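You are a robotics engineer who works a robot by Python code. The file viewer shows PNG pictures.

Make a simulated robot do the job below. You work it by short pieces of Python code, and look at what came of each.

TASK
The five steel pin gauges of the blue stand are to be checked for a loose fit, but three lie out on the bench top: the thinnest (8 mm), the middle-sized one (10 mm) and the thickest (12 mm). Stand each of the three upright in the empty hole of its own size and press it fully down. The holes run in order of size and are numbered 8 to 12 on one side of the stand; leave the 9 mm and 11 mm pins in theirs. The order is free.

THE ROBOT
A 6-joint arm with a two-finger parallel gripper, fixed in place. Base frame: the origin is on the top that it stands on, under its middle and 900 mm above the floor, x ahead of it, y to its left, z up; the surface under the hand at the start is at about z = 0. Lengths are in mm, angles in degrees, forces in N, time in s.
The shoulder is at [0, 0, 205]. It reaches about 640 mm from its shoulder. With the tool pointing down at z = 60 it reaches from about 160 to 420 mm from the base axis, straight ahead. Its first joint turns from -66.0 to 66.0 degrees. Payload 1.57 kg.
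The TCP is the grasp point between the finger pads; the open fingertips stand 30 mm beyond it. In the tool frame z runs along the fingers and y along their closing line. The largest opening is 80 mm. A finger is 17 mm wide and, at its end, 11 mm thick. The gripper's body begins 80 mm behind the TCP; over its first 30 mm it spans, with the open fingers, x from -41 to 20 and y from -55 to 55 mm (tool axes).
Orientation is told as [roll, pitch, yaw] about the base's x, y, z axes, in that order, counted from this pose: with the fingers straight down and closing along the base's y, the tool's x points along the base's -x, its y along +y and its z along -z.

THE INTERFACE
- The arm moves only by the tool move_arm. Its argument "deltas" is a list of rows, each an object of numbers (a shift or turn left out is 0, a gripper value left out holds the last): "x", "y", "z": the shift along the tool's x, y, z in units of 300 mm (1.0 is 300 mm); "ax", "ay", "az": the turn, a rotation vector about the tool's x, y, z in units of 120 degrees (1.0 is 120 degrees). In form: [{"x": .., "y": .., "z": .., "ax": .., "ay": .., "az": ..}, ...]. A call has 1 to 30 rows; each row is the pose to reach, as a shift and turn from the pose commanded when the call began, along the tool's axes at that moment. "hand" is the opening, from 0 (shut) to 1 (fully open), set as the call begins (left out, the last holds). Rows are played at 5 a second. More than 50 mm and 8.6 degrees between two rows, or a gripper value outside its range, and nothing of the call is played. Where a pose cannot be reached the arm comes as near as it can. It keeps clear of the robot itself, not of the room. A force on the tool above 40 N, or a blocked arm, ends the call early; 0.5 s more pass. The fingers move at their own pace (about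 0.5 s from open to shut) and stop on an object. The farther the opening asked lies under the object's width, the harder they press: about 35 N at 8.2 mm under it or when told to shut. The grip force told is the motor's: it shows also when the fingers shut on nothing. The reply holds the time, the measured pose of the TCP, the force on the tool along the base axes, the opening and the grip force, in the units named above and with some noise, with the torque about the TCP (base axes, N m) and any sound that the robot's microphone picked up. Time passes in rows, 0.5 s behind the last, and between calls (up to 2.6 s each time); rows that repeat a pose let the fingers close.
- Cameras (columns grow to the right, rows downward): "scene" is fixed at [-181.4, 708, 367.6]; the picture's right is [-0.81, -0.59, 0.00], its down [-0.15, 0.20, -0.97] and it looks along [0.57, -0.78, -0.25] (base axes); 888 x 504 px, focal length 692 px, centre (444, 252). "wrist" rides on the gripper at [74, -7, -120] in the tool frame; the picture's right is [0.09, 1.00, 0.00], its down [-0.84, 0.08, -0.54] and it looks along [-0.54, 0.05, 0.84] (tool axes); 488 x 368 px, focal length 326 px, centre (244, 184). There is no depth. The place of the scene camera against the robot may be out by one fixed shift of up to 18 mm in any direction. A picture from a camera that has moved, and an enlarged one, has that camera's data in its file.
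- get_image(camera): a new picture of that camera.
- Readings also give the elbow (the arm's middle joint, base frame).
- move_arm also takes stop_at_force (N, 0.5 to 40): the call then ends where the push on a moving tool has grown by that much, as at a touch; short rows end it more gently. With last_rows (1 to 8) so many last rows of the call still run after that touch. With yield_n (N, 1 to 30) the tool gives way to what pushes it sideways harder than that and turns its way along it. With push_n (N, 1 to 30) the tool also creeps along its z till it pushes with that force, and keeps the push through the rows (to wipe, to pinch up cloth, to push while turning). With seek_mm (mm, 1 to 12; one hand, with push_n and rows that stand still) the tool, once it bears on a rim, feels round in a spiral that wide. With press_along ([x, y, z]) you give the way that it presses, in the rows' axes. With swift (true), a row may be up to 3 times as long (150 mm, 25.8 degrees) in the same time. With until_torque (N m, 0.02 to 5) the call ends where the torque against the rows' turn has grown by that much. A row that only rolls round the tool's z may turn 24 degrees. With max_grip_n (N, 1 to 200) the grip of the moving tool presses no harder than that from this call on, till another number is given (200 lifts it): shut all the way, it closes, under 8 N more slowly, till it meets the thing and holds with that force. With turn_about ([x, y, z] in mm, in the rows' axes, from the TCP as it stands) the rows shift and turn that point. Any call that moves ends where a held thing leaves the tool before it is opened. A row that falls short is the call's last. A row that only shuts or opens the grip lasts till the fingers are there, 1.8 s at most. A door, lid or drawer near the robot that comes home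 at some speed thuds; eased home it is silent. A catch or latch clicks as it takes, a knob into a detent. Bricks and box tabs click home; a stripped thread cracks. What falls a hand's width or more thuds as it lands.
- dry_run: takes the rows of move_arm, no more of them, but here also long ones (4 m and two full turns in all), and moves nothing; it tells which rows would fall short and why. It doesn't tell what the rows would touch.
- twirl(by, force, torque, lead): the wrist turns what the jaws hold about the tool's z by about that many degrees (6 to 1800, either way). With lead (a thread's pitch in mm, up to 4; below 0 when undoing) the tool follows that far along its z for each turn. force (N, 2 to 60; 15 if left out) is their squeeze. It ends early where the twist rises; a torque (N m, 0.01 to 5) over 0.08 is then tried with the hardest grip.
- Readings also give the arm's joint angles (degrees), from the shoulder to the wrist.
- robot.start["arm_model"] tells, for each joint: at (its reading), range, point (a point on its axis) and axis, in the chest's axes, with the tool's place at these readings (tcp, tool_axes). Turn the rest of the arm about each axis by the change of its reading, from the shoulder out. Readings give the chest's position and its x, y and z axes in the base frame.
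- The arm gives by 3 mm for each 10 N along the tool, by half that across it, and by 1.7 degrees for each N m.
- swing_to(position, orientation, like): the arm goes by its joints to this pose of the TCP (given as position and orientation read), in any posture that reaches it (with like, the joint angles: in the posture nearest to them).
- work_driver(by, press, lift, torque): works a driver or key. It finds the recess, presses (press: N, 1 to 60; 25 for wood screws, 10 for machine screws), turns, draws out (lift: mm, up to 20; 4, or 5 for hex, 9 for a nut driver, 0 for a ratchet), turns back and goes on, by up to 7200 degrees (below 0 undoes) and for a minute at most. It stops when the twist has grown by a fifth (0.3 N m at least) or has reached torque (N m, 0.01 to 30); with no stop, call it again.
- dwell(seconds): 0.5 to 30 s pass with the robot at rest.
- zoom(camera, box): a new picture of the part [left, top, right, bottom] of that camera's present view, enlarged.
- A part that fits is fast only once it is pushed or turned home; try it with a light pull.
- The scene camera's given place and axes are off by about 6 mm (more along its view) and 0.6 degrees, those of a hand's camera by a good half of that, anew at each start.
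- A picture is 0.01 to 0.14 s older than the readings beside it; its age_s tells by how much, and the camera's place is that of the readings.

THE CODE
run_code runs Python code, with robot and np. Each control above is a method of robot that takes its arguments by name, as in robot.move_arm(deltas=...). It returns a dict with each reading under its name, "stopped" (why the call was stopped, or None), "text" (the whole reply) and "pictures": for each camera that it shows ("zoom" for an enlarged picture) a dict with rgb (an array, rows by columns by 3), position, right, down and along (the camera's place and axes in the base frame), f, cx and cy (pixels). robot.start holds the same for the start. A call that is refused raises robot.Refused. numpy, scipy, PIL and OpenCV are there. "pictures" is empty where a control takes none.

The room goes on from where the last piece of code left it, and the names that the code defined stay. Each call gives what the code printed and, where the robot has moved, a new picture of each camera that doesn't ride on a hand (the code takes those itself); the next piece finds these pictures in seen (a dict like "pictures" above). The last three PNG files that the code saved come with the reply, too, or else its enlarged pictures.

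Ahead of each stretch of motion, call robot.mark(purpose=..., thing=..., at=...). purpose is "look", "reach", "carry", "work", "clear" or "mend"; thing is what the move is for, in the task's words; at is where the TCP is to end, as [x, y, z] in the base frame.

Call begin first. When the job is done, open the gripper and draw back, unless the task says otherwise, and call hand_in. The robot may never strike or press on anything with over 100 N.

Request:
begin()

```text
The code runs in /workdir/runs/start0.
clock: 0.0
position: [257.2, 110.6, 242.9]
orientation: [0.0, 0.0, 0.0]
contact_force: [-0.1, 0.3, 0.7]
moment: [0.04, -0.03, -0.02]
grip_width: 80.0
grip_force: 0.0
joint angles: [-31.6, 16.5, 0.0, 68.4, 0.0, 95.1, 31.6]
elbow: [76.9, 46.4, 416.0]
chest position: [0.1, -0.3, 205.8]
chest axes: [[1.0, -0.0004, 0.0], [0.0004, 1.0, 0.0], [0.0, 0.0, 1.0]]
at 0 s; pictures: scene
```

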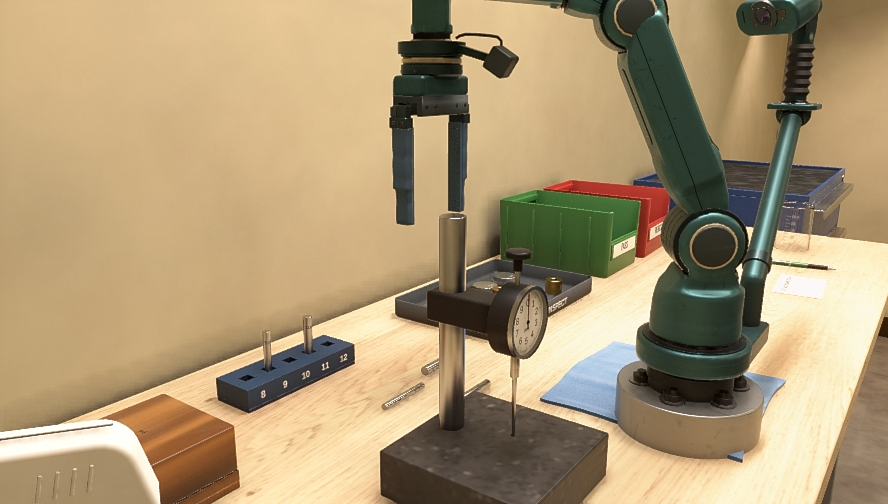

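```python
print(robot.start.keys())
print(robot.start['text'])
print(robot.start['arm_model'])
from PIL import Image
def save(p,name):
    Image.fromarray(np.asarray(p['rgb']).astype(np.uint8)).save(name)
def cam(p): return {k:v for k,v in p.items() if k!='rgb'}
w=robot.get_image(camera='wrist'); print(w['text']); W0=w['pictures']['wrist']; print(cam(W0)); save(W0,'w0.png')
z=robot.zoom(camera='scene',box=[200,290,380,420]); Z1=z['pictures']['zoom']; print(cam(Z1)); save(Z1,'z1.png')
z=robot.zoom(camera='scene',box=[360,330,520,430]); Z2=z['pictures']['zoom']; print(cam(Z2)); save(Z2,'z2.png')
S0=robot.start['pictures']['scene']; print(cam(S0))
```

```text
dict_keys(['stopped', 'text', 'clock', 'position', 'orientation', 'contact_force', 'moment', 'grip_width', 'grip_force', 'joint angles', 'elbow', 'chest position', 'chest axes', 'pictures', 'arm_model'])
clock: 0.0
position: [257.2, 110.6, 242.9]
orientation: [0.0, 0.0, 0.0]
contact_force: [-0.1, 0.3, 0.7]
moment: [0.04, -0.03, -0.02]
grip_width: 80.0
grip_force: 0.0
joint angles: [-31.6, 16.5, 0.0, 68.4, 0.0, 95.1, 31.6]
elbow: [76.9, 46.4, 416.0]
chest position: [0.1, -0.3, 205.8]
chest axes: [[1.0, -0.0004, 0.0], [0.0004, 1.0, 0.0], [0.0, 0.0, 1.0]]
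{'at': [-31.59, 16.48, 0.0, 68.35, -0.01, 95.14, 31.58], 'range': [[-64.0, 64.0], [-84.0, 118.0], [0.0, 0.0], [2.0, 147.0], [-164.0, 164.0], [-115.0, 115.0], [-172.0, 172.0]], 'point': [[0.0, 0.0, -105.0], [0.0, 0.0, 0.0], [16.4, 10.1, 65.3], [74.0, 45.5, 210.8], [124.6, 76.6, 239.8], [257.3, 110.7, 251.6], [257.3, 110.7, 192.6]], 'axis': [[0.0, 0.0, -1.0], [-0.5238, 0.8518, 0.0], [0.0, 0.0, 0.0], [-0.5238, 0.8518, 0.0], [0.8484, 0.5217, 0.09], [-0.5238, 0.8518, -0.0001], [0.0004, 0.0001, -1.0]], 'slides': [False, False, False, False, False, False, False], 'tcp': [257.3, 110.8, 37.6], 'tool_axes': [[-1.0, -0.0002, -0.0004], [-0.0002, 1.0, 0.0001], [0.0004, 0.0001, -1.0]]}
taken
{'position': array([183.8, 105.1, 362.4]), 'right': array([-9.260e-02,  9.957e-01,  9.000e-04]), 'down': array([0.837 , 0.0773, 0.5417]), 'along': array([ 0.5393,  0.0508, -0.8406]), 'f': 326.3, 'cx': 244.0, 'cy': 184.0, 'age_s': 0.052}
{'position': array([-181.4,  708. ,  367.6]), 'right': array([-0.8093, -0.5874,  0.    ]), 'down': array([-0.1478,  0.2036, -0.9678]), 'along': array([ 0.5686, -0.7832, -0.2516]), 'f': 2684.2, 'cx': 1041.0, 'cy': -147.3, 'age_s': 0.024}
{'position': array([-181.4,  708. ,  367.6]), 'right': array([-0.8093, -0.5874,  0.    ]), 'down': array([-0.1478,  0.2036, -0.9678]), 'along': array([ 0.5686, -0.7832, -0.2516]), 'f': 3489.5, 'cx': 464.2, 'cy': -393.1, 'age_s': 0.024}
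{'position': array([-181.4,  708. ,  367.6]), 'right': array([-0.8093, -0.5874,  0.    ]), 'down': array([-0.1478,  0.2036, -0.9678]), 'along': array([ 0.5686, -0.7832, -0.2516]), 'f': 692.4, 'cx': 444.0, 'cy': 252.0, 'age_s': 0.024}
at 0 s; pictures: w0.png, z1.png, z2.png
```

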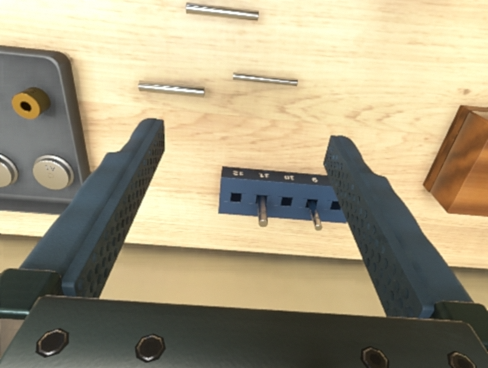

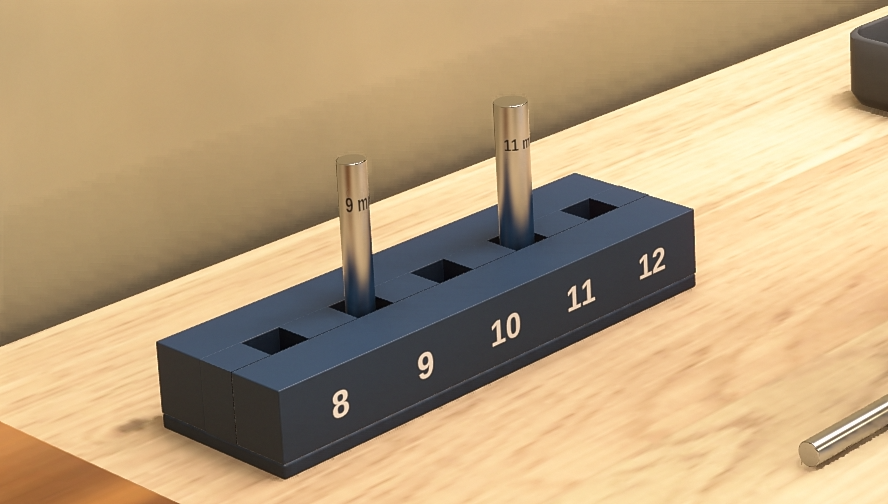

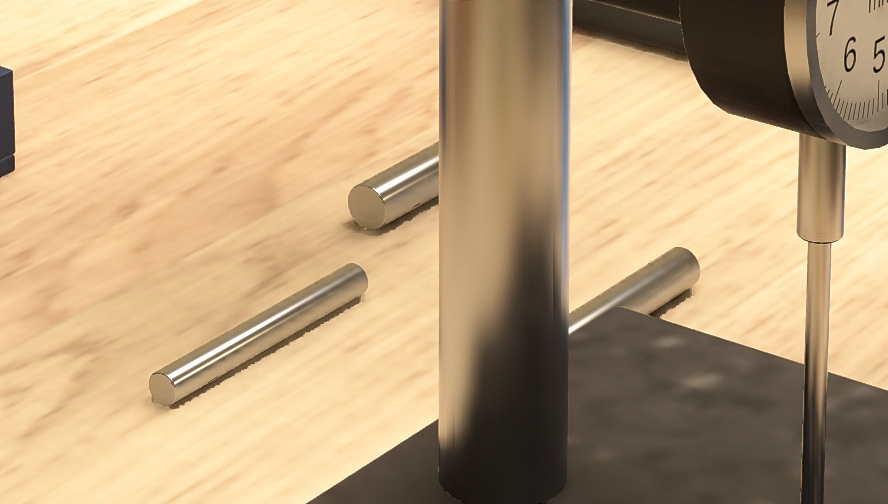

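```python
def zoom(c,box,name=None):
    z=robot.zoom(camera=c,box=box)['pictures']['zoom']
    if name: save(z,name)
    return z
WA=zoom('wrist',[125,0,315,120],'a.png'); print(cam(WA),WA['rgb'].shape)
WB=zoom('wrist',[205,145,355,245],'b.png'); print(cam(WB),WB['rgb'].shape)
SC=zoom('scene',[340,180,660,504],'c.png'); print(cam(SC),SC['rgb'].shape)
```

```text
{'position': array([183.8, 105.1, 362.4]), 'right': array([-9.260e-02,  9.957e-01,  9.000e-04]), 'down': array([0.837 , 0.0773, 0.5417]), 'along': array([ 0.5393,  0.0508, -0.8406]), 'f': 838.0, 'cx': 305.6, 'cy': 472.6, 'age_s': 0.052} (368, 488, 3)
{'position': array([183.8, 105.1, 362.4]), 'right': array([-9.260e-02,  9.957e-01,  9.000e-04]), 'down': array([0.837 , 0.0773, 0.5417]), 'along': array([ 0.5393,  0.0508, -0.8406]), 'f': 1061.5, 'cx': 126.9, 'cy': 148.2, 'age_s': 0.052} (368, 488, 3)
{'position': array([-181.4,  708. ,  367.6]), 'right': array([-0.8093, -0.5874,  0.    ]), 'down': array([-0.1478,  0.2036, -0.9678]), 'along': array([ 0.5686, -0.7832, -0.2516]), 'f': 1077.0, 'cx': 356.9, 'cy': 112.0, 'age_s': 0.024} (504, 888, 3)
at 0 s; pictures: a.png, b.png, c.png
```

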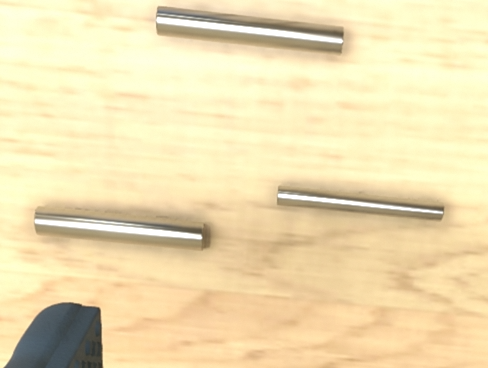

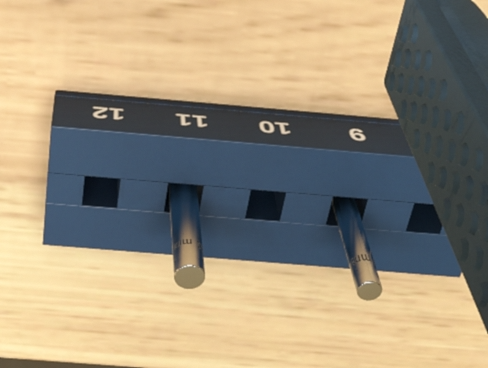

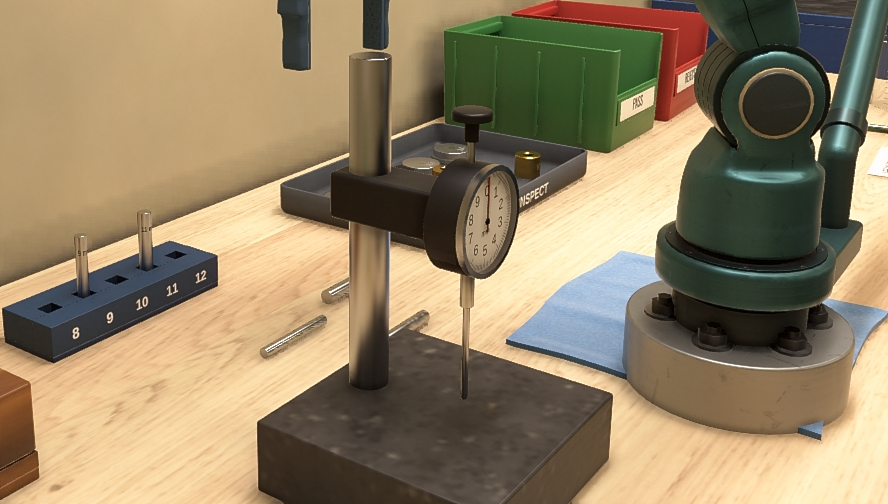

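```python
def ray(p,u,v):
    d=np.array(p['along'])+np.array(p['right'])*(u-p['cx'])/p['f']+np.array(p['down'])*(v-p['cy'])/p['f']
    return np.array(p['position'],float),d/np.linalg.norm(d)
def onz(p,u,v,z=0):
    o,d=ray(p,u,v); return o+d*(z-o[2])/d[2]
def proj(p,P):
    q=np.array(P,float)-p['position']; zz=q@p['along']
    return np.array([p['cx']+p['f']*(q@p['right'])/zz,p['cy']+p['f']*(q@p['down'])/zz])
def tri(*rs):
    A=np.zeros((3,3));b=np.zeros(3)
    for o,d in rs:
        M=np.eye(3)-np.outer(d,d);A+=M;b+=M@o
    P=np.linalg.solve(A,b)
    return P,[np.linalg.norm(np.cross(P-o,d)) for o,d in rs]
np.set_printoptions(precision=2,suppress=True)
for n,pts,zz in [('far',[(157,20),(343,40)],5),('left',[(35,220),(204,236)],6),('right',[(278,196),(444,213)],4)]:
    a,b=[onz(WA,*q,zz) for q in pts]; print(n,a,b,np.linalg.norm(a-b),(a+b)/2,np.degrees(np.arctan2(*(b-a)[[1,0]])))
print('scene 8',onz(Z2,162,388,4),onz(Z2,355,279,4)); print('12',onz(Z2,366,207,6),'10',onz(Z2,685,268,5))
print('tri 8',tri(ray(Z2,162,388),ray(WA,444,213)),tri(ray(Z2,355,279),ray(WA,278,196)))
print('tri 12',tri(ray(Z2,366,207),ray(WA,204,236)),'10',tri(ray(Z2,685,268),ray(WA,157,20)))
for n,s,w in [('h12',(589,208),(101,191)),('h10',(442,270),(266,205)),('p11 top',(511,100),(189,276)),('p9 top',(351,159),(370,291)),('corner',(694,209),(52,127)),('corner back',(576,173),(44,244)),('corner bottom',(695,286),(56,90))]:
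    print(n,tri(ray(Z1,*s),ray(WB,*w)))
print('gauge base top',[onz(SC,*q,50) for q in [(258,421),(412,329),(612,392),(480,503)]])
print('bottom',onz(SC,260,489,0),onz(SC,609,457,0))
print('col',onz(SC,369,381,50))
```

```text
far [216.49  52.27   5.  ] [216.69 122.75   5.  ] 70.48064430389745 [216.59  87.51   5.  ] 89.83823746554253
left [296.27   0.75   6.  ] [296.5   72.19   6.  ] 71.4480114506606 [296.39  36.47   6.  ] 89.81951311437595
right [277.35 102.46   4.  ] [277.9 173.1   4. ] 70.64149388541841 [277.62 137.78   4.  ] 89.55273985455372
scene 8 [288.87 174.71   4.  ] [288.   105.66   4.  ]
12 [308.15  75.12   6.  ] 10 [226.58  56.25   5.  ]
tri 8 (array([281.98, 175.66,   4.82]), [np.float64(4.838236034636224), np.float64(4.838236034636162)]) (array([281.92, 105.17,   4.23]), [np.float64(5.243815341274257), np.float64(5.243815341274238)])
tri 12 (array([301.37,  75.01,   6.4 ]), [np.float64(5.582392524203913), np.float64(5.582392524203735)]) 10 (array([220.91,  55.26,   6.03]), [np.float64(5.3323894212571545), np.float64(5.332389421257133)])
h12 (array([425.63, 119.73,  26.4 ]), [np.float64(5.266319966330829), np.float64(5.266319966330787)])
h10 (array([425.6 , 184.48,  26.88]), [np.float64(4.833268245005549), np.float64(4.833268245005654)])
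p11 top (array([426.18, 151.74,  73.35]), [np.float64(4.924471308826041), np.float64(4.9244713088261864)])
p9 top (array([426.39, 216.81,  73.63]), [np.float64(4.488900953702588), np.float64(4.488900953702718)])
corner (array([397.72,  99.08,  26.42]), [np.float64(4.9413688800108275), np.float64(4.941368880010709)])
corner back (array([453.79,  98.67,  25.77]), [np.float64(4.833556023949556), np.float64(4.833556023949622)])
corner bottom (array([397.83,  99.24,  -1.15]), [np.float64(5.277469636479885), np.float64(5.277469636479916)])
gauge base top [array([178.95, 305.44,  50.  ]), array([172.34, 158.83,  50.  ]), array([ 32.23, 159.28,  50.  ]), array([ 41.12, 299.03,  50.  ])]
bottom [185.77 297.62   0.  ] [ 35.79 148.06   0.  ]
col [155.04 232.27  50.  ]
at 0 s; pictures: none, as the robot has not moved
```

```python
F1=zoom('scene',[360,90,520,235],'a.png'); print(cam(F1))
F2=zoom('scene',[350,0,570,130],'b.png'); print(cam(F2))
H1=zoom('wrist',[218,172,299,233]); print(cam(H1))
im=(np.clip((H1['rgb']/255.)**0.55,0,1)*255).astype(np.uint8)
Image.fromarray(im).resize((976,736),Image.BICUBIC).save('c.png')
```

```text
{'position': array([-181.4,  708. ,  367.6]), 'right': array([-0.81, -0.59,  0.  ]), 'down': array([-0.15,  0.2 , -0.97]), 'along': array([ 0.57, -0.78, -0.25]), 'f': 2406.6, 'cx': 457.9, 'cy': 563.1, 'age_s': 0.024}
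{'position': array([-181.4,  708. ,  367.6]), 'right': array([-0.81, -0.59,  0.  ]), 'down': array([-0.15,  0.2 , -0.97]), 'along': array([ 0.57, -0.78, -0.25]), 'f': 2684.2, 'cx': 382.0, 'cy': 977.0, 'age_s': 0.024}
{'position': array([183.8, 105.1, 362.4]), 'right': array([-0.09,  1.  ,  0.  ]), 'down': array([0.84, 0.08, 0.54]), 'along': array([ 0.54,  0.05, -0.84]), 'f': 1965.7, 'cx': 156.6, 'cy': 72.5, 'age_s': 0.052}
at 0 s; pictures: a.png, b.png, c.png
```

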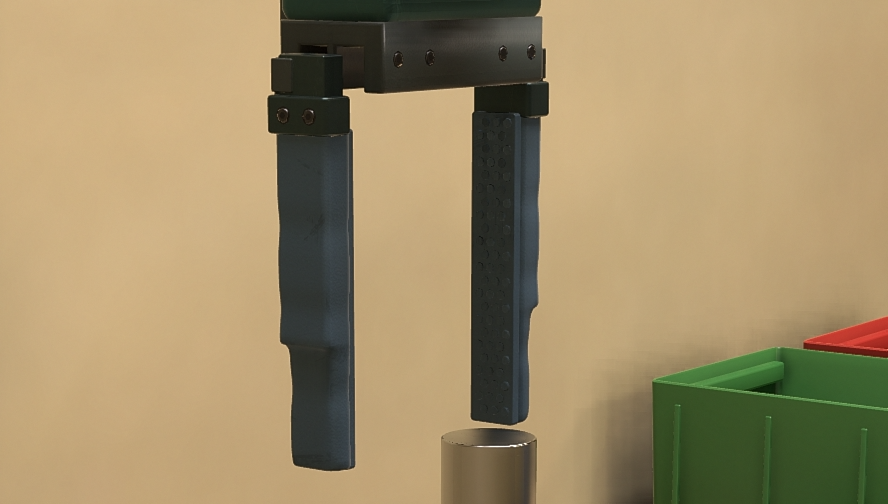

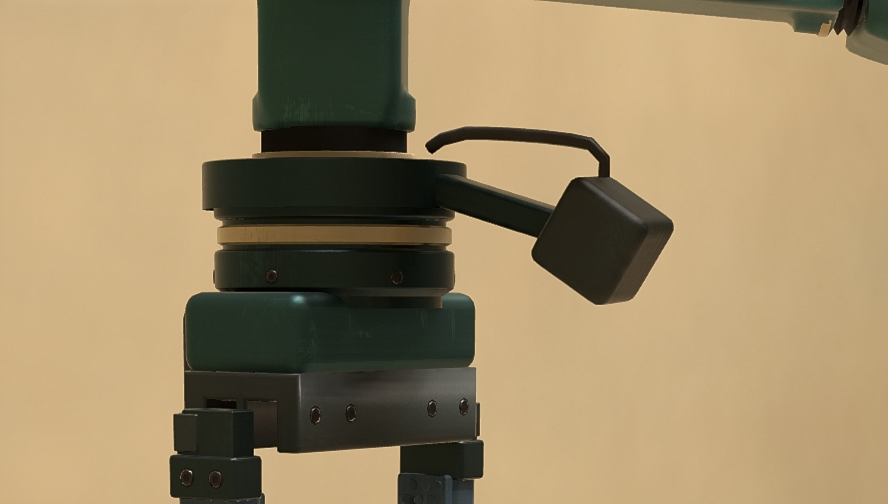

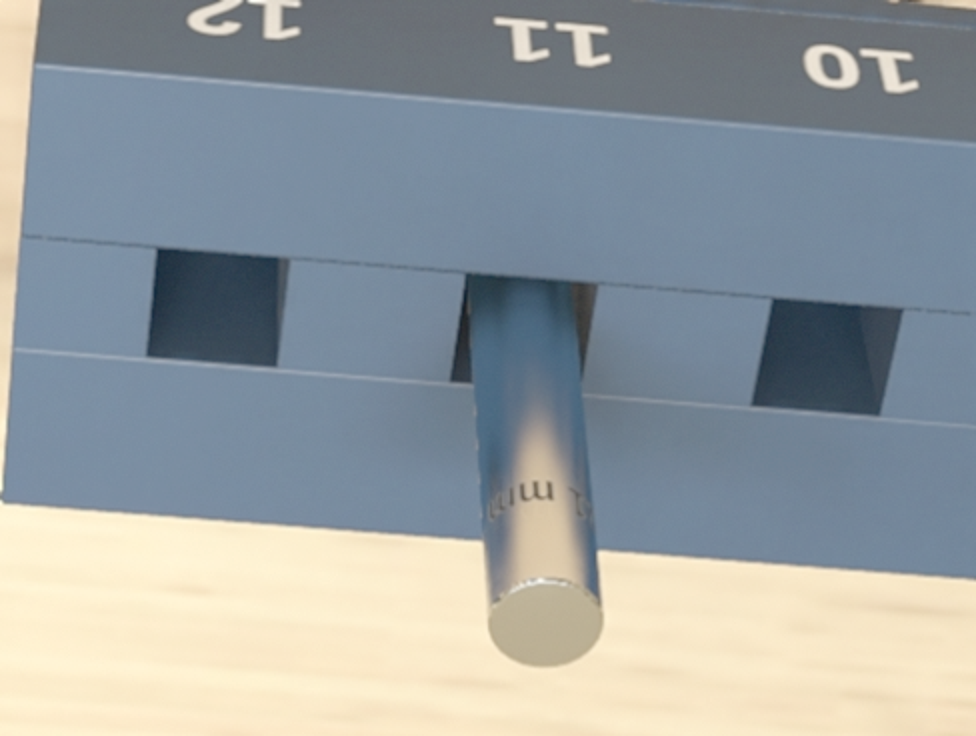

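```python
P1=zoom('scene',[375,350,500,420],'a.png'); print(cam(P1))
ims=[]
for b in ([180,0,262,30],[132,74,214,104],[225,64,307,94]):
    z=zoom('wrist',b); print(cam(z)); ims.append(z)
Wp=ims
Image.fromarray(np.vstack([ims[0]['rgb'][0:160],ims[1]['rgb'][100:260],ims[2]['rgb'][100:260]]).astype(np.uint8)).resize((976,960),Image.BICUBIC).save('b.png')
P2=zoom('scene',[210,305,360,415],'c.png'); print(cam(P2))
```

```text
{'position': array([-181.4,  708. ,  367.6]), 'right': array([-0.81, -0.59,  0.  ]), 'down': array([-0.15,  0.2 , -0.97]), 'along': array([ 0.57, -0.78, -0.25]), 'f': 4918.6, 'cx': 490.2, 'cy': -692.8, 'age_s': 0.024}
{'position': array([183.8, 105.1, 362.4]), 'right': array([-0.09,  1.  ,  0.  ]), 'down': array([0.84, 0.08, 0.54]), 'along': array([ 0.54,  0.05, -0.84]), 'f': 1941.7, 'cx': 380.9, 'cy': 1095.0, 'age_s': 0.052}
{'position': array([183.8, 105.1, 362.4]), 'right': array([-0.09,  1.  ,  0.  ]), 'down': array([0.84, 0.08, 0.54]), 'along': array([ 0.54,  0.05, -0.84]), 'f': 1941.7, 'cx': 666.5, 'cy': 749.4, 'age_s': 0.052}
{'position': array([183.8, 105.1, 362.4]), 'right': array([-0.09,  1.  ,  0.  ]), 'down': array([0.84, 0.08, 0.54]), 'along': array([ 0.54,  0.05, -0.84]), 'f': 1941.7, 'cx': 113.1, 'cy': 808.9, 'age_s': 0.052}
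{'position': array([-181.4,  708. ,  367.6]), 'right': array([-0.81, -0.59,  0.  ]), 'down': array([-0.15,  0.2 , -0.97]), 'along': array([ 0.57, -0.78, -0.25]), 'f': 3172.3, 'cx': 1172.5, 'cy': -242.8, 'age_s': 0.024}
at 0 s; pictures: a.png, b.png, c.png
```

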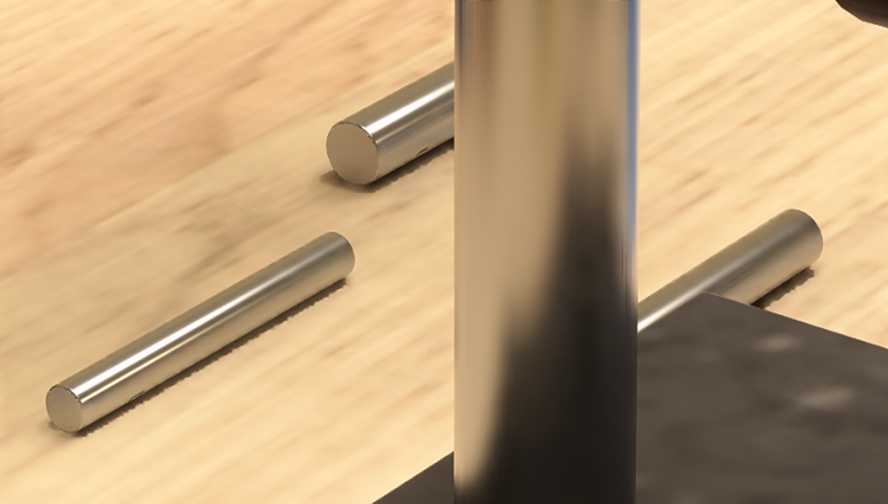

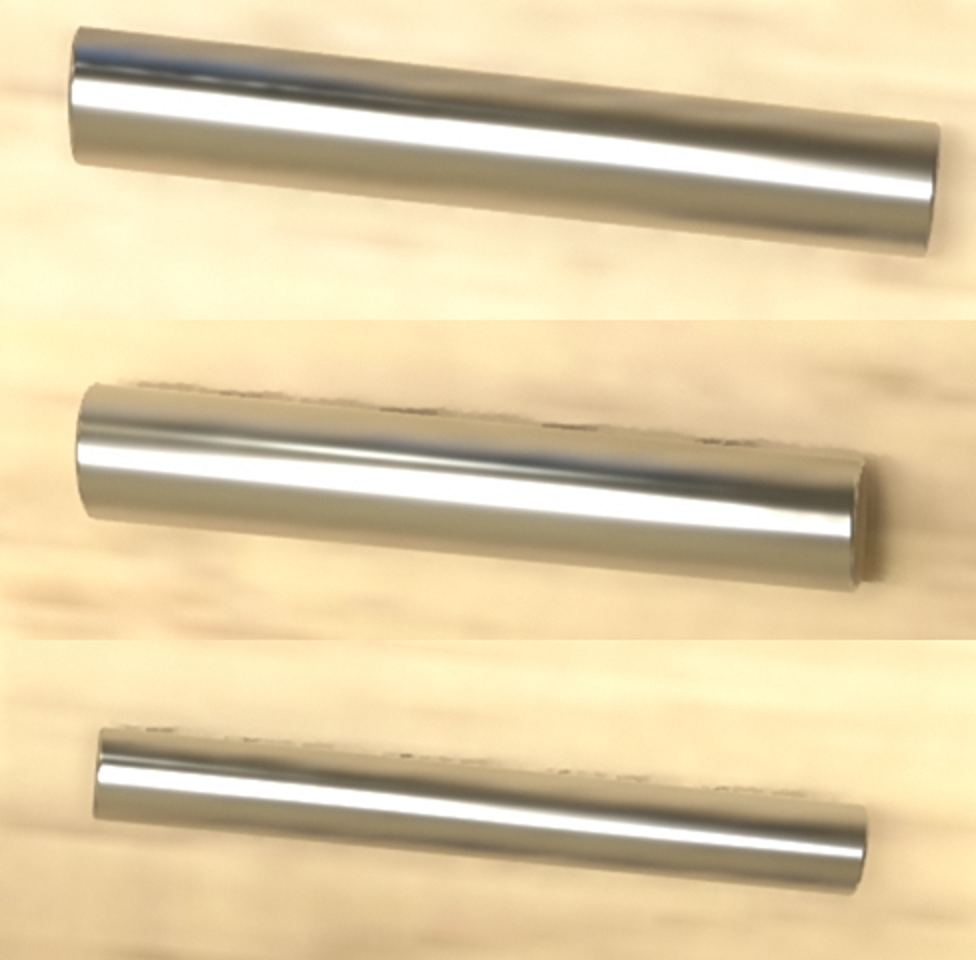

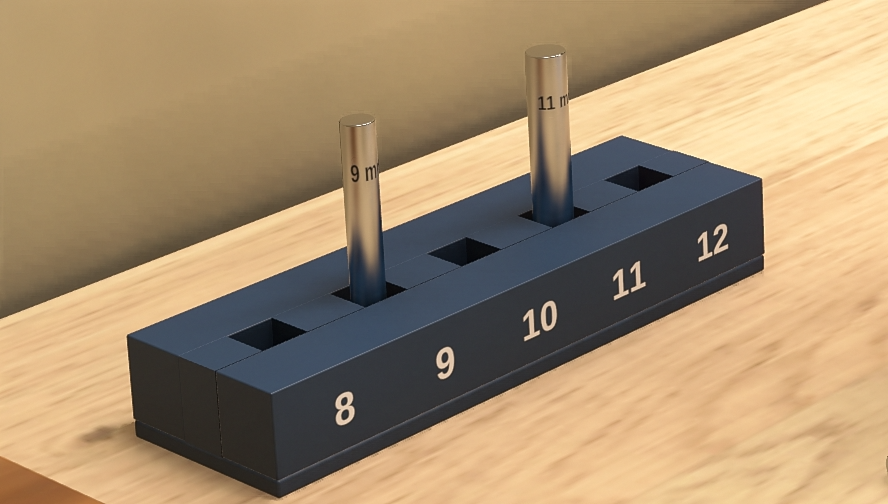

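```python
def up(p,name,k=2,g=1.0):
    im=(np.clip((np.asarray(p['rgb'])/255.)**g,0,1)*255).astype(np.uint8)
    Image.fromarray(im).resize((im.shape[1]*k,im.shape[0]*k),Image.BICUBIC).save(name)
FL=zoom('wrist',[110,105,191,166]); FR=zoom('wrist',[305,120,386,181]); print(cam(FL),cam(FR))
up(FL,'a.png',2,0.6); up(FR,'b.png',2,0.6)
F3=zoom('scene',[365,160,513,244]); print(cam(F3)); up(F3,'c.png',1,0.6)
```

```text
{'position': array([183.8, 105.1, 362.4]), 'right': array([-0.09,  1.  ,  0.  ]), 'down': array([0.84, 0.08, 0.54]), 'along': array([ 0.54,  0.05, -0.84]), 'f': 1965.7, 'cx': 807.3, 'cy': 476.2, 'age_s': 0.052} {'position': array([183.8, 105.1, 362.4]), 'right': array([-0.09,  1.  ,  0.  ]), 'down': array([0.84, 0.08, 0.54]), 'along': array([ 0.54,  0.05, -0.84]), 'f': 1965.7, 'cx': -367.5, 'cy': 385.8, 'age_s': 0.052}
{'position': array([-181.4,  708. ,  367.6]), 'right': array([-0.81, -0.59,  0.  ]), 'down': array([-0.15,  0.2 , -0.97]), 'along': array([ 0.57, -0.78, -0.25]), 'f': 4154.2, 'cx': 474.0, 'cy': 552.0, 'age_s': 0.024}
at 0 s; pictures: a.png, b.png, c.png
```

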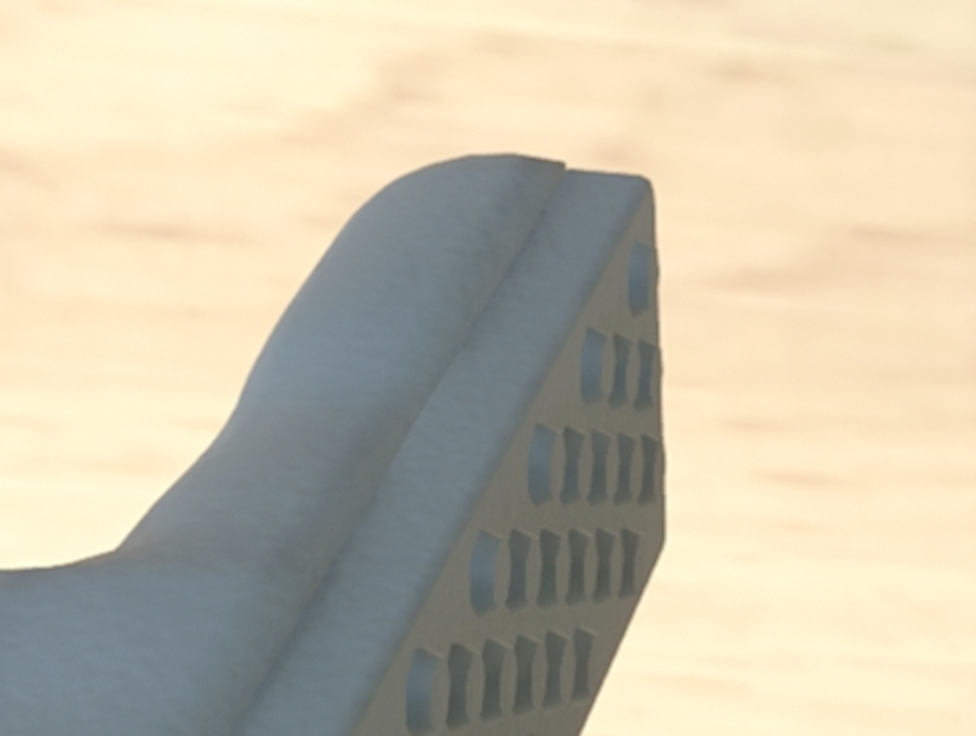

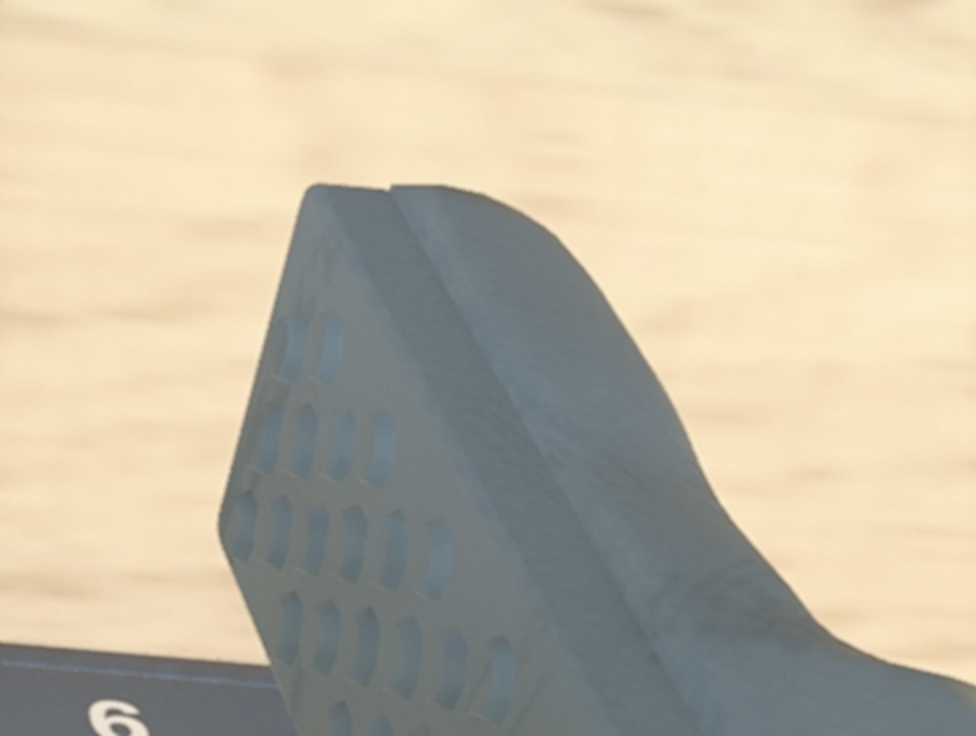

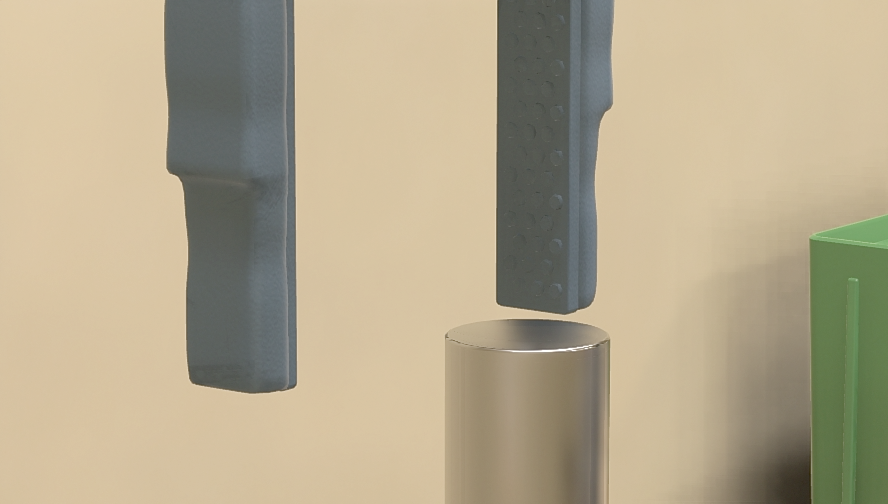

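```python
from scipy.spatial.transform import Rotation as Rot, Slerp
from scipy.optimize import least_squares
R0=np.diag([-1.,1,-1])
def Rof(o): return Rot.from_euler('xyz',o,degrees=True).as_matrix()@R0
T0=np.array(robot.start['position'])
for nm,P,im,uv in [('L near',[8.5,-40,30],FL,(651/2,176/2)),('L far',[-8.5,-40,30],FL,(665/2,545/2)),('R near',[8.5,40,30],FR,(307/2,183/2)),('R far',[-8.5,40,30],FR,(217/2,530/2)),
   ('s -y near',[8.5,-40,30],F3,(568,314)),('s -y far',[-8.5,-40,30],F3,(496,305)),('s +y near',[8.5,40,30],F3,(297,387))]:
    print(nm,proj(im,T0+R0@P),uv)
def corr(p,c,wrist=False):
    # c: shift(3) and rot(3, deg), in camera axes for the wrist camera, base axes for the scene camera
    q=dict(p); M=np.array([p['right'],p['down'],p['along']]).T
    if wrist:
        q['position']=p['position']+M@c[:3]; M2=M@Rot.from_rotvec(np.radians(c[3:6])).as_matrix()
    else:
        q['position']=p['position']+c[:3]; M2=Rot.from_rotvec(np.radians(c[3:6])).as_matrix()@M
    q['right'],q['down'],q['along']=M2.T
    if len(c)>6: q['f']=p['f']*(1+c[6]/100)
    return q
# world model parameters
names=['sx','sy','syaw','sh','pitch','hw','hl','hh','ptop','x8','y8','a8','x10','y10','a10','x12','y12','a12','L','fw','fz','fy','z0']
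init=dict(sx=421,sy=181,syaw=0,sh=26,pitch=32,hw=28,hl=85,hh=6.8,ptop=74,x8=278,y8=138,a8=0,x10=217,y10=88,a10=0,x12=296,y12=36,a12=0,L=70,fw=8.5,fz=30,fy=40,z0=0)
def sp(m,a,b,z):
    c,s=np.cos(np.radians(m['syaw'])),np.sin(np.radians(m['syaw']))
    return np.array([m['sx']+c*a-s*b,m['sy']+s*a+c*b,z+m['z0']])
def hole(m,n,a=0,b=0): return sp(m,a*m['hh'],(10-n)*m['pitch']+b*m['hh'],m['sh'])
def pinend(m,n,s):
    a=np.radians(m['a%d'%n]); return np.array([m['x%d'%n]-s*np.sin(a)*m['L']/2,m['y%d'%n]+s*np.cos(a)*m['L']/2,n/2+m['z0']])
def cor(a,b,top=1): return lambda m: sp(m,a*m['hw'],b*m['hl'],m['sh']*top)
def hc(n,a,b): return lambda m: hole(m,n,a,b)
def pe(n,s): return lambda m: pinend(m,n,s)
def pt(n): return lambda m: sp(m,0,(10-n)*m['pitch'],m['ptop'])
def fg(a,b,T=T0,R=R0,w=80): return lambda m: T+R@np.array([a*m['fw'],b*(m['fy']-40+w/2),m['fz']])
OBS=[ # (is wrist, picture, uv, model, sigma px)
(1,FL,(325.5,88),fg(1,-1),4),(1,FL,(332.5,272.5),fg(-1,-1),4),(1,FR,(153.5,91.5),fg(1,1),4),(1,FR,(108.5,265),fg(-1,1),4),
(0,F3,(568,314),fg(1,-1),2),(0,F3,(496,305),fg(-1,-1),2),(0,F3,(297,387),fg(1,1),2),
(0,P2,(762,178),cor(-1,-1),1.5),(0,P2,(622,135.5),cor(1,-1),1.5),(0,P2,(127,335),cor(1,1),1.5),(0,P2,(273,394),cor(-1,1),1.5),(0,P2,(279,497),cor(-1,1,0),1.5),(0,P2,(764,269),cor(-1,-1,0),1.5),(0,P2,(136,436),cor(1,1,0),1.5),
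(0,P2,(545.5,50),pt(11),2),(0,P2,(357.5,119.5),pt(9),2),
(0,P2,(228,334),hc(8,1,1),1.5),(0,P2,(272,317.5),hc(8,1,-1),1.5),(0,P2,(307,331),hc(8,-1,-1),1.5),(0,P2,(263,348.5),hc(8,-1,1),1.5),
(0,P2,(428,252),hc(10,1,1),1.5),(0,P2,(467,237),hc(10,1,-1),1.5),(0,P2,(501,249.5),hc(10,-1,-1),1.5),(0,P2,(463,265),hc(10,-1,1),1.5),
(0,P2,(605,179.5),hc(12,1,1),1.5),(0,P2,(640,165.5),hc(12,1,-1),1.5),(0,P2,(673,177),hc(12,-1,-1),1.5),(0,P2,(639,191),hc(12,-1,1),1.5),
(1,H1,(157/2,248/2),hc(12,-1,-1),1),(1,H1,(290/2,259/2),hc(12,-1,1),1),(1,H1,(147/2,356/2),hc(12,1,-1),1),(1,H1,(277/2,367/2),hc(12,1,1),1),
(1,H1,(467/2,273/2),hc(11,-1,-1),1),(1,H1,(598/2,284/2),hc(11,-1,1),1),(1,H1,(450/2,381/2),hc(11,1,-1),1),
(1,H1,(773/2,298/2),hc(10,-1,-1),1),(1,H1,(903/2,309/2),hc(10,-1,1),1),(1,H1,(751/2,405/2),hc(10,1,-1),1),(1,H1,(880/2,415/2),hc(10,1,1),1),
(1,H1,(36/2,65/2),cor(-1,-1),1),(1,H1,(3/2,502/2),cor(1,-1),1),(1,H1,(545/2,622/2),pt(11),2),(1,WB,(370,291),pt(9),2),(1,WB,(56,90),cor(-1,-1,0),1.5),
(0,P1,(64,409),pe(8,1),2),(0,P1,(337,256),pe(8,-1),3),(0,P1,(352.5,153),pe(12,1),2),(0,P1,(797,239),pe(10,-1),3),
(1,Wp[0],(76/2,94/2),pe(10,-1),2),(1,Wp[0],(933/2,189/2),pe(10,1),2),
(1,Wp[1],(90/2,(450-320)/2+100),pe(12,-1),2),(1,Wp[1],(859/2,(522-320)/2+100),pe(12,1),2),
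(1,Wp[2],(98/2,(773-640)/2+100),pe(8,-1),2),(1,Wp[2],(859/2,(849-640)/2+100),pe(8,1),2),
]
def fit(verbose=True):
    global M,CS,CW
    def res(x):
        m=dict(zip(names,x[14:])); cs=x[:7]; cw=x[7:14]; r=[]
        for w,p,uv,fn,sg in OBS:
            r+=list((proj(corr(p,cw if w else cs,w),fn(m))-uv)/sg)
        r+=list(cs[:3]/10)+list(cs[3:6]/0.5)+[cs[6]/0.3]+list(cw[:3]/2.5)+list(cw[3:6]/0.3)+[cw[6]/0.3]
        r+=[(m['fw']-8.3)/0.4,(m['fz']-30)/0.5,(m['fy']-40)/0.4,m['z0']/1.0,(m['L']-70)/1]
        return np.array(r)
    s=least_squares(res,np.r_[np.zeros(14),[init[n] for n in names]])
    sd=np.sqrt(np.diag(np.linalg.inv(s.jac.T@s.jac)))
    M=dict(zip(names,s.x[14:])); CS=s.x[:7]; CW=s.x[7:14]
    if verbose:
        print('cs',CS,sd[:7]);print('cw',CW,sd[7:14]); print(' '.join('%s=%.2f(%.2f)'%(n,M[n],e) for n,e in zip(names,sd[14:])))
        r=s.fun[:2*len(OBS)].reshape(-1,2); print('rms',np.sqrt((r**2).mean()),[(i,r[i]) for i in range(len(r)) if np.abs(r[i]).max()>1.5])
fit()
```

```text
L near [306.39 113.41] (325.5, 88.0)
L far [315.31 299.6 ] (332.5, 272.5)
R near [104.8  106.64] (153.5, 91.5)
R far [ 61.68 283.98] (108.5, 265.0)
s -y near [613.74 320.46] (568, 314)
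s -y far [539.91 310.11] (496, 305)
s +y near [354.78 394.28] (297, 387)
cs [-5.2  -8.08 -3.41 -0.26  0.16  0.05 -0.01] [3.16 3.37 1.9  0.1  0.12 0.19 0.29]
cw [-2.79  1.5   2.71  0.    0.03 -0.21  0.04] [0.59 0.57 1.19 0.16 0.19 0.15 0.26]
sx=421.66(1.09) sy=178.92(0.83) syaw=-0.16(0.19) sh=27.56(0.26) pitch=31.93(0.15) hw=27.64(0.19) hl=84.52(0.38) hh=6.82(0.05) ptop=74.43(0.47) x8=279.74(0.71) y8=134.42(0.66) a8=-0.11(0.37) x10=219.77(0.72) y10=84.74(0.62) a10=-0.12(0.36) x12=299.32(0.78) y12=34.49(0.76) a12=-0.07(0.43) L=69.70(0.37) fw=8.19(0.15) fz=29.96(0.47) fy=40.56(0.24) z0=0.10(0.87)
rms 0.4036097469930387 []
at 0 s; pictures: none, as the robot has not moved
```

```python
SCc=corr(SC,CS); S0c=corr(S0,CS); W0c=corr(W0,CW,True)
def height(p,uv,xy):
    o,d=ray(p,*uv); t=((np.array(xy[:2])-o[:2])@d[:2])/(d[:2]@d[:2]); return o+t*d
b1=onz(SCc,260,489,0); b2=onz(SCc,609,457,0); print(b1,b2,height(SCc,(258,421),b1),height(SCc,(612,392),b2))
hg=height(SCc,(258,421),b1)[2]
print([onz(SCc,*q,hg) for q in [(258,421),(412,329),(612,392)]])
col=onz(SCc,369,380,hg); print('col',col,height(SCc,(370,55),col),'dia',41/1077*((col-SCc['position'])@SCc['along']))
tipg=onz(SCc,465,399,hg); print('plunger',tipg,height(SCc,(473,107),tipg))
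print('tray',[onz(W0c,*q,22) for q in [(70,55),(88,205)]],onz(S0c,396,316,0),height(S0c,(396,297),onz(S0c,396,316,0)))
print('box',[onz(W0c,*q,0) for q in [(459,106),(424,186)]],onz(S0c,239,487,0),height(S0c,(234,427),onz(S0c,239,487,0)))
print('wall',onz(W0c,240,251,0))
AM=robot.start['arm_model']; CH=np.array([0,0,205.3])
def fk(q):
    Rr=np.eye(3); t=np.zeros(3); pts=[]
    for i in range(7):
        p=np.array(AM['point'][i]); a=np.array(AM['axis'][i]); pts.append(Rr@p+t+CH)
        if np.linalg.norm(a)>0:
            Ri=Rot.from_rotvec(a/np.linalg.norm(a)*np.radians(q[i]-AM['at'][i])).as_matrix()
            t=Rr@(p-Ri@p)+t; Rr=Rr@Ri
    return Rr@np.array(AM['tcp'])+t+CH, Rr@np.array(AM['tool_axes']).T, np.array(pts)
idx=[0,1,3,4,5,6]
def ik(T,R,q0):
    def f(x):
        q=np.zeros(7); q[idx]=x; t,r,_=fk(q)
        return np.r_[t-T,200*Rot.from_matrix(r@R.T).as_rotvec()]
    s=least_squares(f,np.array(q0,float)[idx]); q=np.zeros(7); q[idx]=s.x
    return q,np.linalg.norm(s.fun)
def Rpick(al):  # fingers lean toward -y, camera on the -y side
    a=np.radians(al); z=np.array([0,-np.sin(a),-np.cos(a)]); x=np.array([0,-np.cos(a),np.sin(a)]); return np.c_[x,np.cross(z,x),z]
def Rins(th,hd): return Rof([0,-th,hd])
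qs=robot.start['joint angles']
for al in (20,25,30):
    print('alpha',al)
    for n in (8,10,12):
        R=Rpick(al); g=pinend(M,n,1)+[0,-12,0]; T=g-R[:,2]*28
        q,e=ik(T,R,[-35,30,0,70,0,80,-50]); pts=fk(q)[2]; print(' pick',n,T,q,round(e,1),'wrist',pts[5],'elbow',pts[3])
    for n,hd in ((8,30),(10,20),(12,15)):
        R=Rins(90-al,hd); g=hole(M,n); g[2]=62; T=g-R[:,2]*28
        q,e=ik(T,R,[-35,40,0,80,0,-20,0]); pts=fk(q)[2]; print(' ins',n,T,q,round(e,1),'wrist',pts[5],'elbow',pts[3],'cam',T+R@[85,-7,-135])
```

```text
[177.36 291.09   0.  ] [ 29.21 140.74   0.  ] [177.64 291.33  43.56] [ 30.09 141.08  43.41]
[array([177.64, 291.33,  43.56]), array([171.87, 141.69,  43.56]), array([ 30.  , 141.33,  43.56])]
col [154.65 215.61  43.56] [155.47 216.19 244.52] dia 24.885002493435916
plunger [ 96.19 200.58  43.56] [ 97.   201.04 220.34]
tray [array([270.27, -61.77,  22.  ]), array([455.62, -73.79,  22.  ])] [468.7  -77.54   0.  ] [468.41 -77.78  30.92]
box [array([289.45, 358.31,   0.  ]), array([398.52, 361.42,   0.  ])] [288.92 359.36   0.  ] [289.08 359.58  60.18]
wall [539.14 130.18   0.  ]
alpha 20
 pick 8 [279.81 166.85  30.41] [-46.72  52.48   0.    75.84 -14.74  67.21 -35.69] 0.0 wrist [279.91 240.11 231.48] elbow [133.14 141.37 324.77]
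 pick 10 [219.84 117.16  31.41] [-48.53  36.14   0.   110.6  -17.25  49.8  -28.38] 0.0 wrist [219.94 190.43 232.48] elbow [101.15 114.43 374.58]
 pick 12 [299.36  66.92  32.41] [-31.64  43.36   0.    95.54 -21.15  53.82 -43.88] 0.0 wrist [299.47 140.18 233.48] elbow [147.11  90.65 354.04]
 ins 8 [399.05 229.63  71.58] [-38.68  51.56   0.   114.06   9.86 -55.81  -2.59] 0.0 wrist [224.97 129.01 144.85] elbow [150.08 120.14 327.88] cam [267.51 145.6   37.88]
 ins 10 [396.93 169.92  71.58] [-35.57  49.64   0.   121.97  16.6  -61.95  -2.54] 0.0 wrist [208.03 101.07 144.85] elbow [152.96 109.37 334.24] cam [252.8  110.01  37.88]
 ins 12 [396.06 108.25  71.58] [-26.45  48.61   0.   130.    11.54 -68.65  -0.29] 0.0 wrist [201.87  56.12 144.85] elbow [166.25  82.69 337.61] cam [247.26  61.13  37.88]
alpha 25
 pick 8 [279.81 169.11  29.48] [-48.67  57.03   0.    69.15 -16.9   73.8  -33.71] 0.0 wrist [279.91 259.62 223.39] elbow [134.1  152.48 308.99]
 pick 10 [219.84 119.42  30.48] [-50.91  39.88   0.   106.2  -18.91  55.31 -25.33] 0.0 wrist [219.94 209.93 224.39] elbow [103.07 126.84 364.28]
 pick 12 [299.36  69.17  31.48] [-34.31  46.35   0.    92.63 -24.26  58.16 -39.64] 0.0 wrist [299.47 159.68 225.39] elbow [148.93 101.64 344.84]
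 ins 8 [399.86 230.09  73.83] [-38.39  47.71   0.   112.36  10.71 -45.34  -4.01] 0.0 wrist [231.98 133.05 164.35] elbow [143.88 113.99 340.52] cam [266.29 144.89  53.85]
 ins 10 [397.81 170.24  73.83] [-34.99  45.11   0.   120.51  17.5  -51.2   -4.72] 0.0 wrist [215.62 103.83 164.35] elbow [145.22 101.66 348.69] cam [251.48 109.53  53.85]
 ins 12 [396.96 108.49  73.83] [-26.01  43.45   0.   128.84  11.84 -57.45  -1.74] 0.0 wrist [209.68  58.22 164.35] elbow [155.52  75.86 353.77] cam [245.9   60.77  53.85]
alpha 30
 pick 8 [279.81 171.27  28.35] [-50.41  62.28   0.    61.28 -18.83  80.92 -32.53] 0.0 wrist [279.91 278.34 213.64] elbow [134.91 163.13 289.99]
 pick 10 [219.84 121.59  29.35] [-53.    43.95   0.   101.38 -20.13  60.97 -23.04] 0.0 wrist [219.94 228.66 214.64] elbow [104.92 139.21 352.26]
 pick 12 [299.36  71.34  30.35] [-36.74  49.76   0.    89.15 -26.77  62.85 -36.28] 0.0 wrist [299.47 178.41 215.64] elbow [150.9  112.63 333.85]
 ins 8 [400.84 230.66  76.  ] [-38.04  44.66   0.   109.26  12.41 -34.31  -6.26] 0.0 wrist [240.42 137.93 183.07] elbow [138.71 108.53 350.09] cam [266.28 144.89  69.89]
 ins 10 [398.87 170.63  76.  ] [-34.3   41.4    0.   117.62  19.48 -39.89  -7.92] 0.0 wrist [224.79 107.17 183.07] elbow [138.45  94.44 359.88] cam [251.47 109.53  69.89]
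 ins 12 [398.05 108.79  76.  ] [-25.5   39.12   0.   126.35  12.71 -45.76  -3.65] 0.0 wrist [219.1   60.74 183.07] elbow [145.61  69.43 366.42] cam [245.88  60.77  69.89]
at 0 s; pictures: none, as the robot has not moved
```

```python
CMD=[np.array([257.3,110.7,243.0]),R0.copy()]; LAST=robot.start
def pose(r): return np.array(r['position'],float),Rof(r['orientation'])
def rows_of(poses):
    T,R=CMD; out=[]
    for t,r in poses:
        d=R.T@(t-T)/300; a=np.degrees(Rot.from_matrix(R.T@r).as_rotvec())/120
        out.append(dict(zip(['x','y','z','ax','ay','az'],map(float,np.r_[d,a]))))
    return out
def ease(n,k=0.25):
    t=(np.arange(n)+0.5)/n; v=np.minimum(1,np.minimum(t,1-t)/k+0.15); return np.cumsum(v)/v.sum()
def rint(Ra,Rb,s): return Ra@Rot.from_rotvec(s*Rot.from_matrix(Ra.T@Rb).as_rotvec()).as_matrix()
def line(A,B,n,e=True):
    return [(A[0]+(B[0]-A[0])*s,rint(A[1],B[1],s)) for s in (ease(n) if e else np.arange(1,n+1)/n)]
def coldist(P):
    h=max(0,np.hypot(P[0]-155,P[1]-216)-12.5); return np.hypot(h,max(0,P[2]-245))
def clear(q):
    t,r,p=fk(q); az=np.radians(-q[0]); 
    a5=Rot.from_rotvec([0,0,0]).as_matrix()
    q2=np.array(q,float); q2[4]+=180; fe=(p[5]+fk(q2)[2][5])/2
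    sg=lambda a,b: min(coldist(a+(b-a)*s) for s in np.linspace(0,1,30))
    return np.array([sg(p[1],p[3]),sg(p[4],fe),sg(p[5],t),coldist(t+r@[80,-7,-130])]),fe
def check(poses,q=None,show=True):
    q=np.array(LAST['joint angles']) if q is None else q; prev=CMD
    for t,r in poses:
        q,e=ik(t,r,q); st=np.linalg.norm(t-prev[0]); an=np.degrees(Rot.from_matrix(prev[1].T@r).magnitude()); prev=(t,r)
        if show: print(t.round(0),q[idx].round(0),'step %.0f %.1f'%(st,an),'col',clear(q)[0].round(0))
    print(robot.dry_run(deltas=rows_of(poses))['text'])
def go(poses,**kw):
    global LAST
    r=robot.move_arm(deltas=rows_of(poses),**kw); LAST=r
    if r['stopped']: CMD[0],CMD[1]=pose(r)
    else: CMD[0],CMD[1]=poses[-1][0].copy(),poses[-1][1].copy()
    print(r['text']); t,R=pose(r); print('stopped',r['stopped'],'err',t-poses[-1][0],np.degrees(Rot.from_matrix(R@poses[-1][1].T).as_rotvec()))
    return r
def pickpose(n,al,fromtop=9,h=1.3):
    Rz=Rot.from_euler('z',M['a%d'%n],degrees=True).as_matrix(); R=Rz@Rpick(al)
    c=pinend(M,n,1)+Rz@[0,-fromtop,0]; c[2]=M['z0']+h
    return c-R@[-8.5,0,30],R
G=pickpose(12,25); HOV=(G[0]+np.array([0,8,35.]),G[1]); print(G[0])
path=line(CMD,HOV,15); check(path)
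```

```text
[299.36  65.31  32.18]
[258. 110. 239.] [-31.  17.  69.  -0.  95.  29.] step 4 2.1 col [222. 224. 136. 163.]
[260. 108. 231.] [-31.  18.  69.  -1.  94.  25.] step 8 4.1 col [220. 218. 138. 162.]
[263. 106. 219.] [-31.  20.  71.  -1.  93.  19.] step 12 6.1 col [217. 209. 142. 161.]
[266. 103. 205.] [-31.  22.  72.  -2.  91.  12.] step 15 7.5 col [212. 198. 146. 162.]
[270. 100. 191.] [-31.  24.  73.  -4.  90.   5.] step 15 7.5 col [207. 187. 149. 164.]
[273.  97. 177.] [-31.  26.  75.  -5.  88.  -2.] step 15 7.5 col [202. 175. 152. 166.]
[277.  94. 162.] [-32.  29.  76.  -7.  86.  -8.] step 15 7.5 col [196. 163. 154. 170.]
[280.  90. 148.] [-32.  31.  78.  -9.  83. -14.] step 15 7.5 col [190. 152. 156. 175.]
[283.  87. 134.] [-33.  33.  80. -11.  81. -20.] step 15 7.5 col [184. 140. 156. 180.]
[287.  84. 119.] [-33.  35.  81. -13.  78. -25.] step 15 7.5 col [178. 129. 155. 186.]
[290.  81. 105.] [-34.  37.  84. -15.  75. -31.] step 15 7.5 col [172. 118. 153. 192.]
[294.  78.  91.] [-34.  39.  86. -18.  71. -35.] step 15 7.5 col [166. 108. 150. 198.]
[297.  76.  79.] [-35.  40.  88. -20.  69. -39.] step 12 6.1 col [161. 100. 146. 203.]
[298.  74.  71.] [-35.  41.  89. -21.  67. -41.] step 8 4.1 col [157.  95. 144. 206.]
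[299.  73.  67.] [-35.  42.  89. -22.  66. -43.] step 4 2.1 col [156.  93. 142. 208.]
every row is in reach
at 0 s; pictures: scene
```

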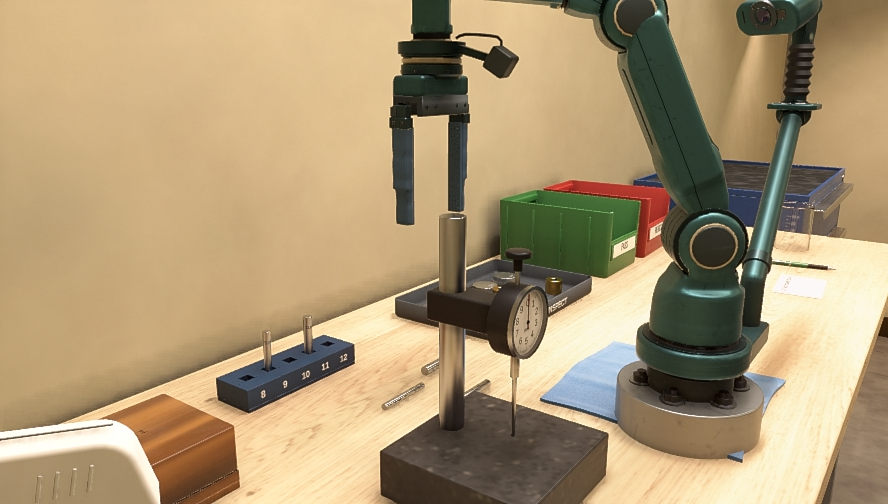

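```python
HOV=(G[0]+np.array([0,5,24.]),G[1])
robot.mark(purpose='reach',thing='12 mm pin gauge',at=G[0].round(1).tolist())
r=go(line(CMD,HOV,15),hand=0.4); RA=r
W1=robot.get_image(camera='wrist')['pictures']['wrist']; up(W1,'a.png')
S1=zoom('scene',[330,290,490,400],'b.png'); S1b=zoom('scene',[290,0,650,300],'c.png')
```

```text
clock: 3.5
position: [299.4, 69.9, 55.0]
orientation: [0.1, 25.1, 90.1]
contact_force: [0.1, -0.5, 0.0]
moment: [-0.04, 0.02, 0.03]
grip_width: 32.2
grip_force: 0.1
joint angles: [-34.5, 43.0, 0.0, 90.8, -23.0, 63.0, -42.0]
elbow: [141.2, 98.0, 355.9]
joints allow a turn about the tool's z of: [210.0, -130.0]
chest position: [0.1, -0.3, 205.8]
chest axes: [[1.0, 0.0, 0.0], [0.0, 1.0, 0.0], [0.0, 0.0, 1.0]]
stopped None err [ 0.04 -0.41 -1.18] [-0.1   0.09  0.13]
at 4 s; pictures: scene, a.png, b.png, c.png
```

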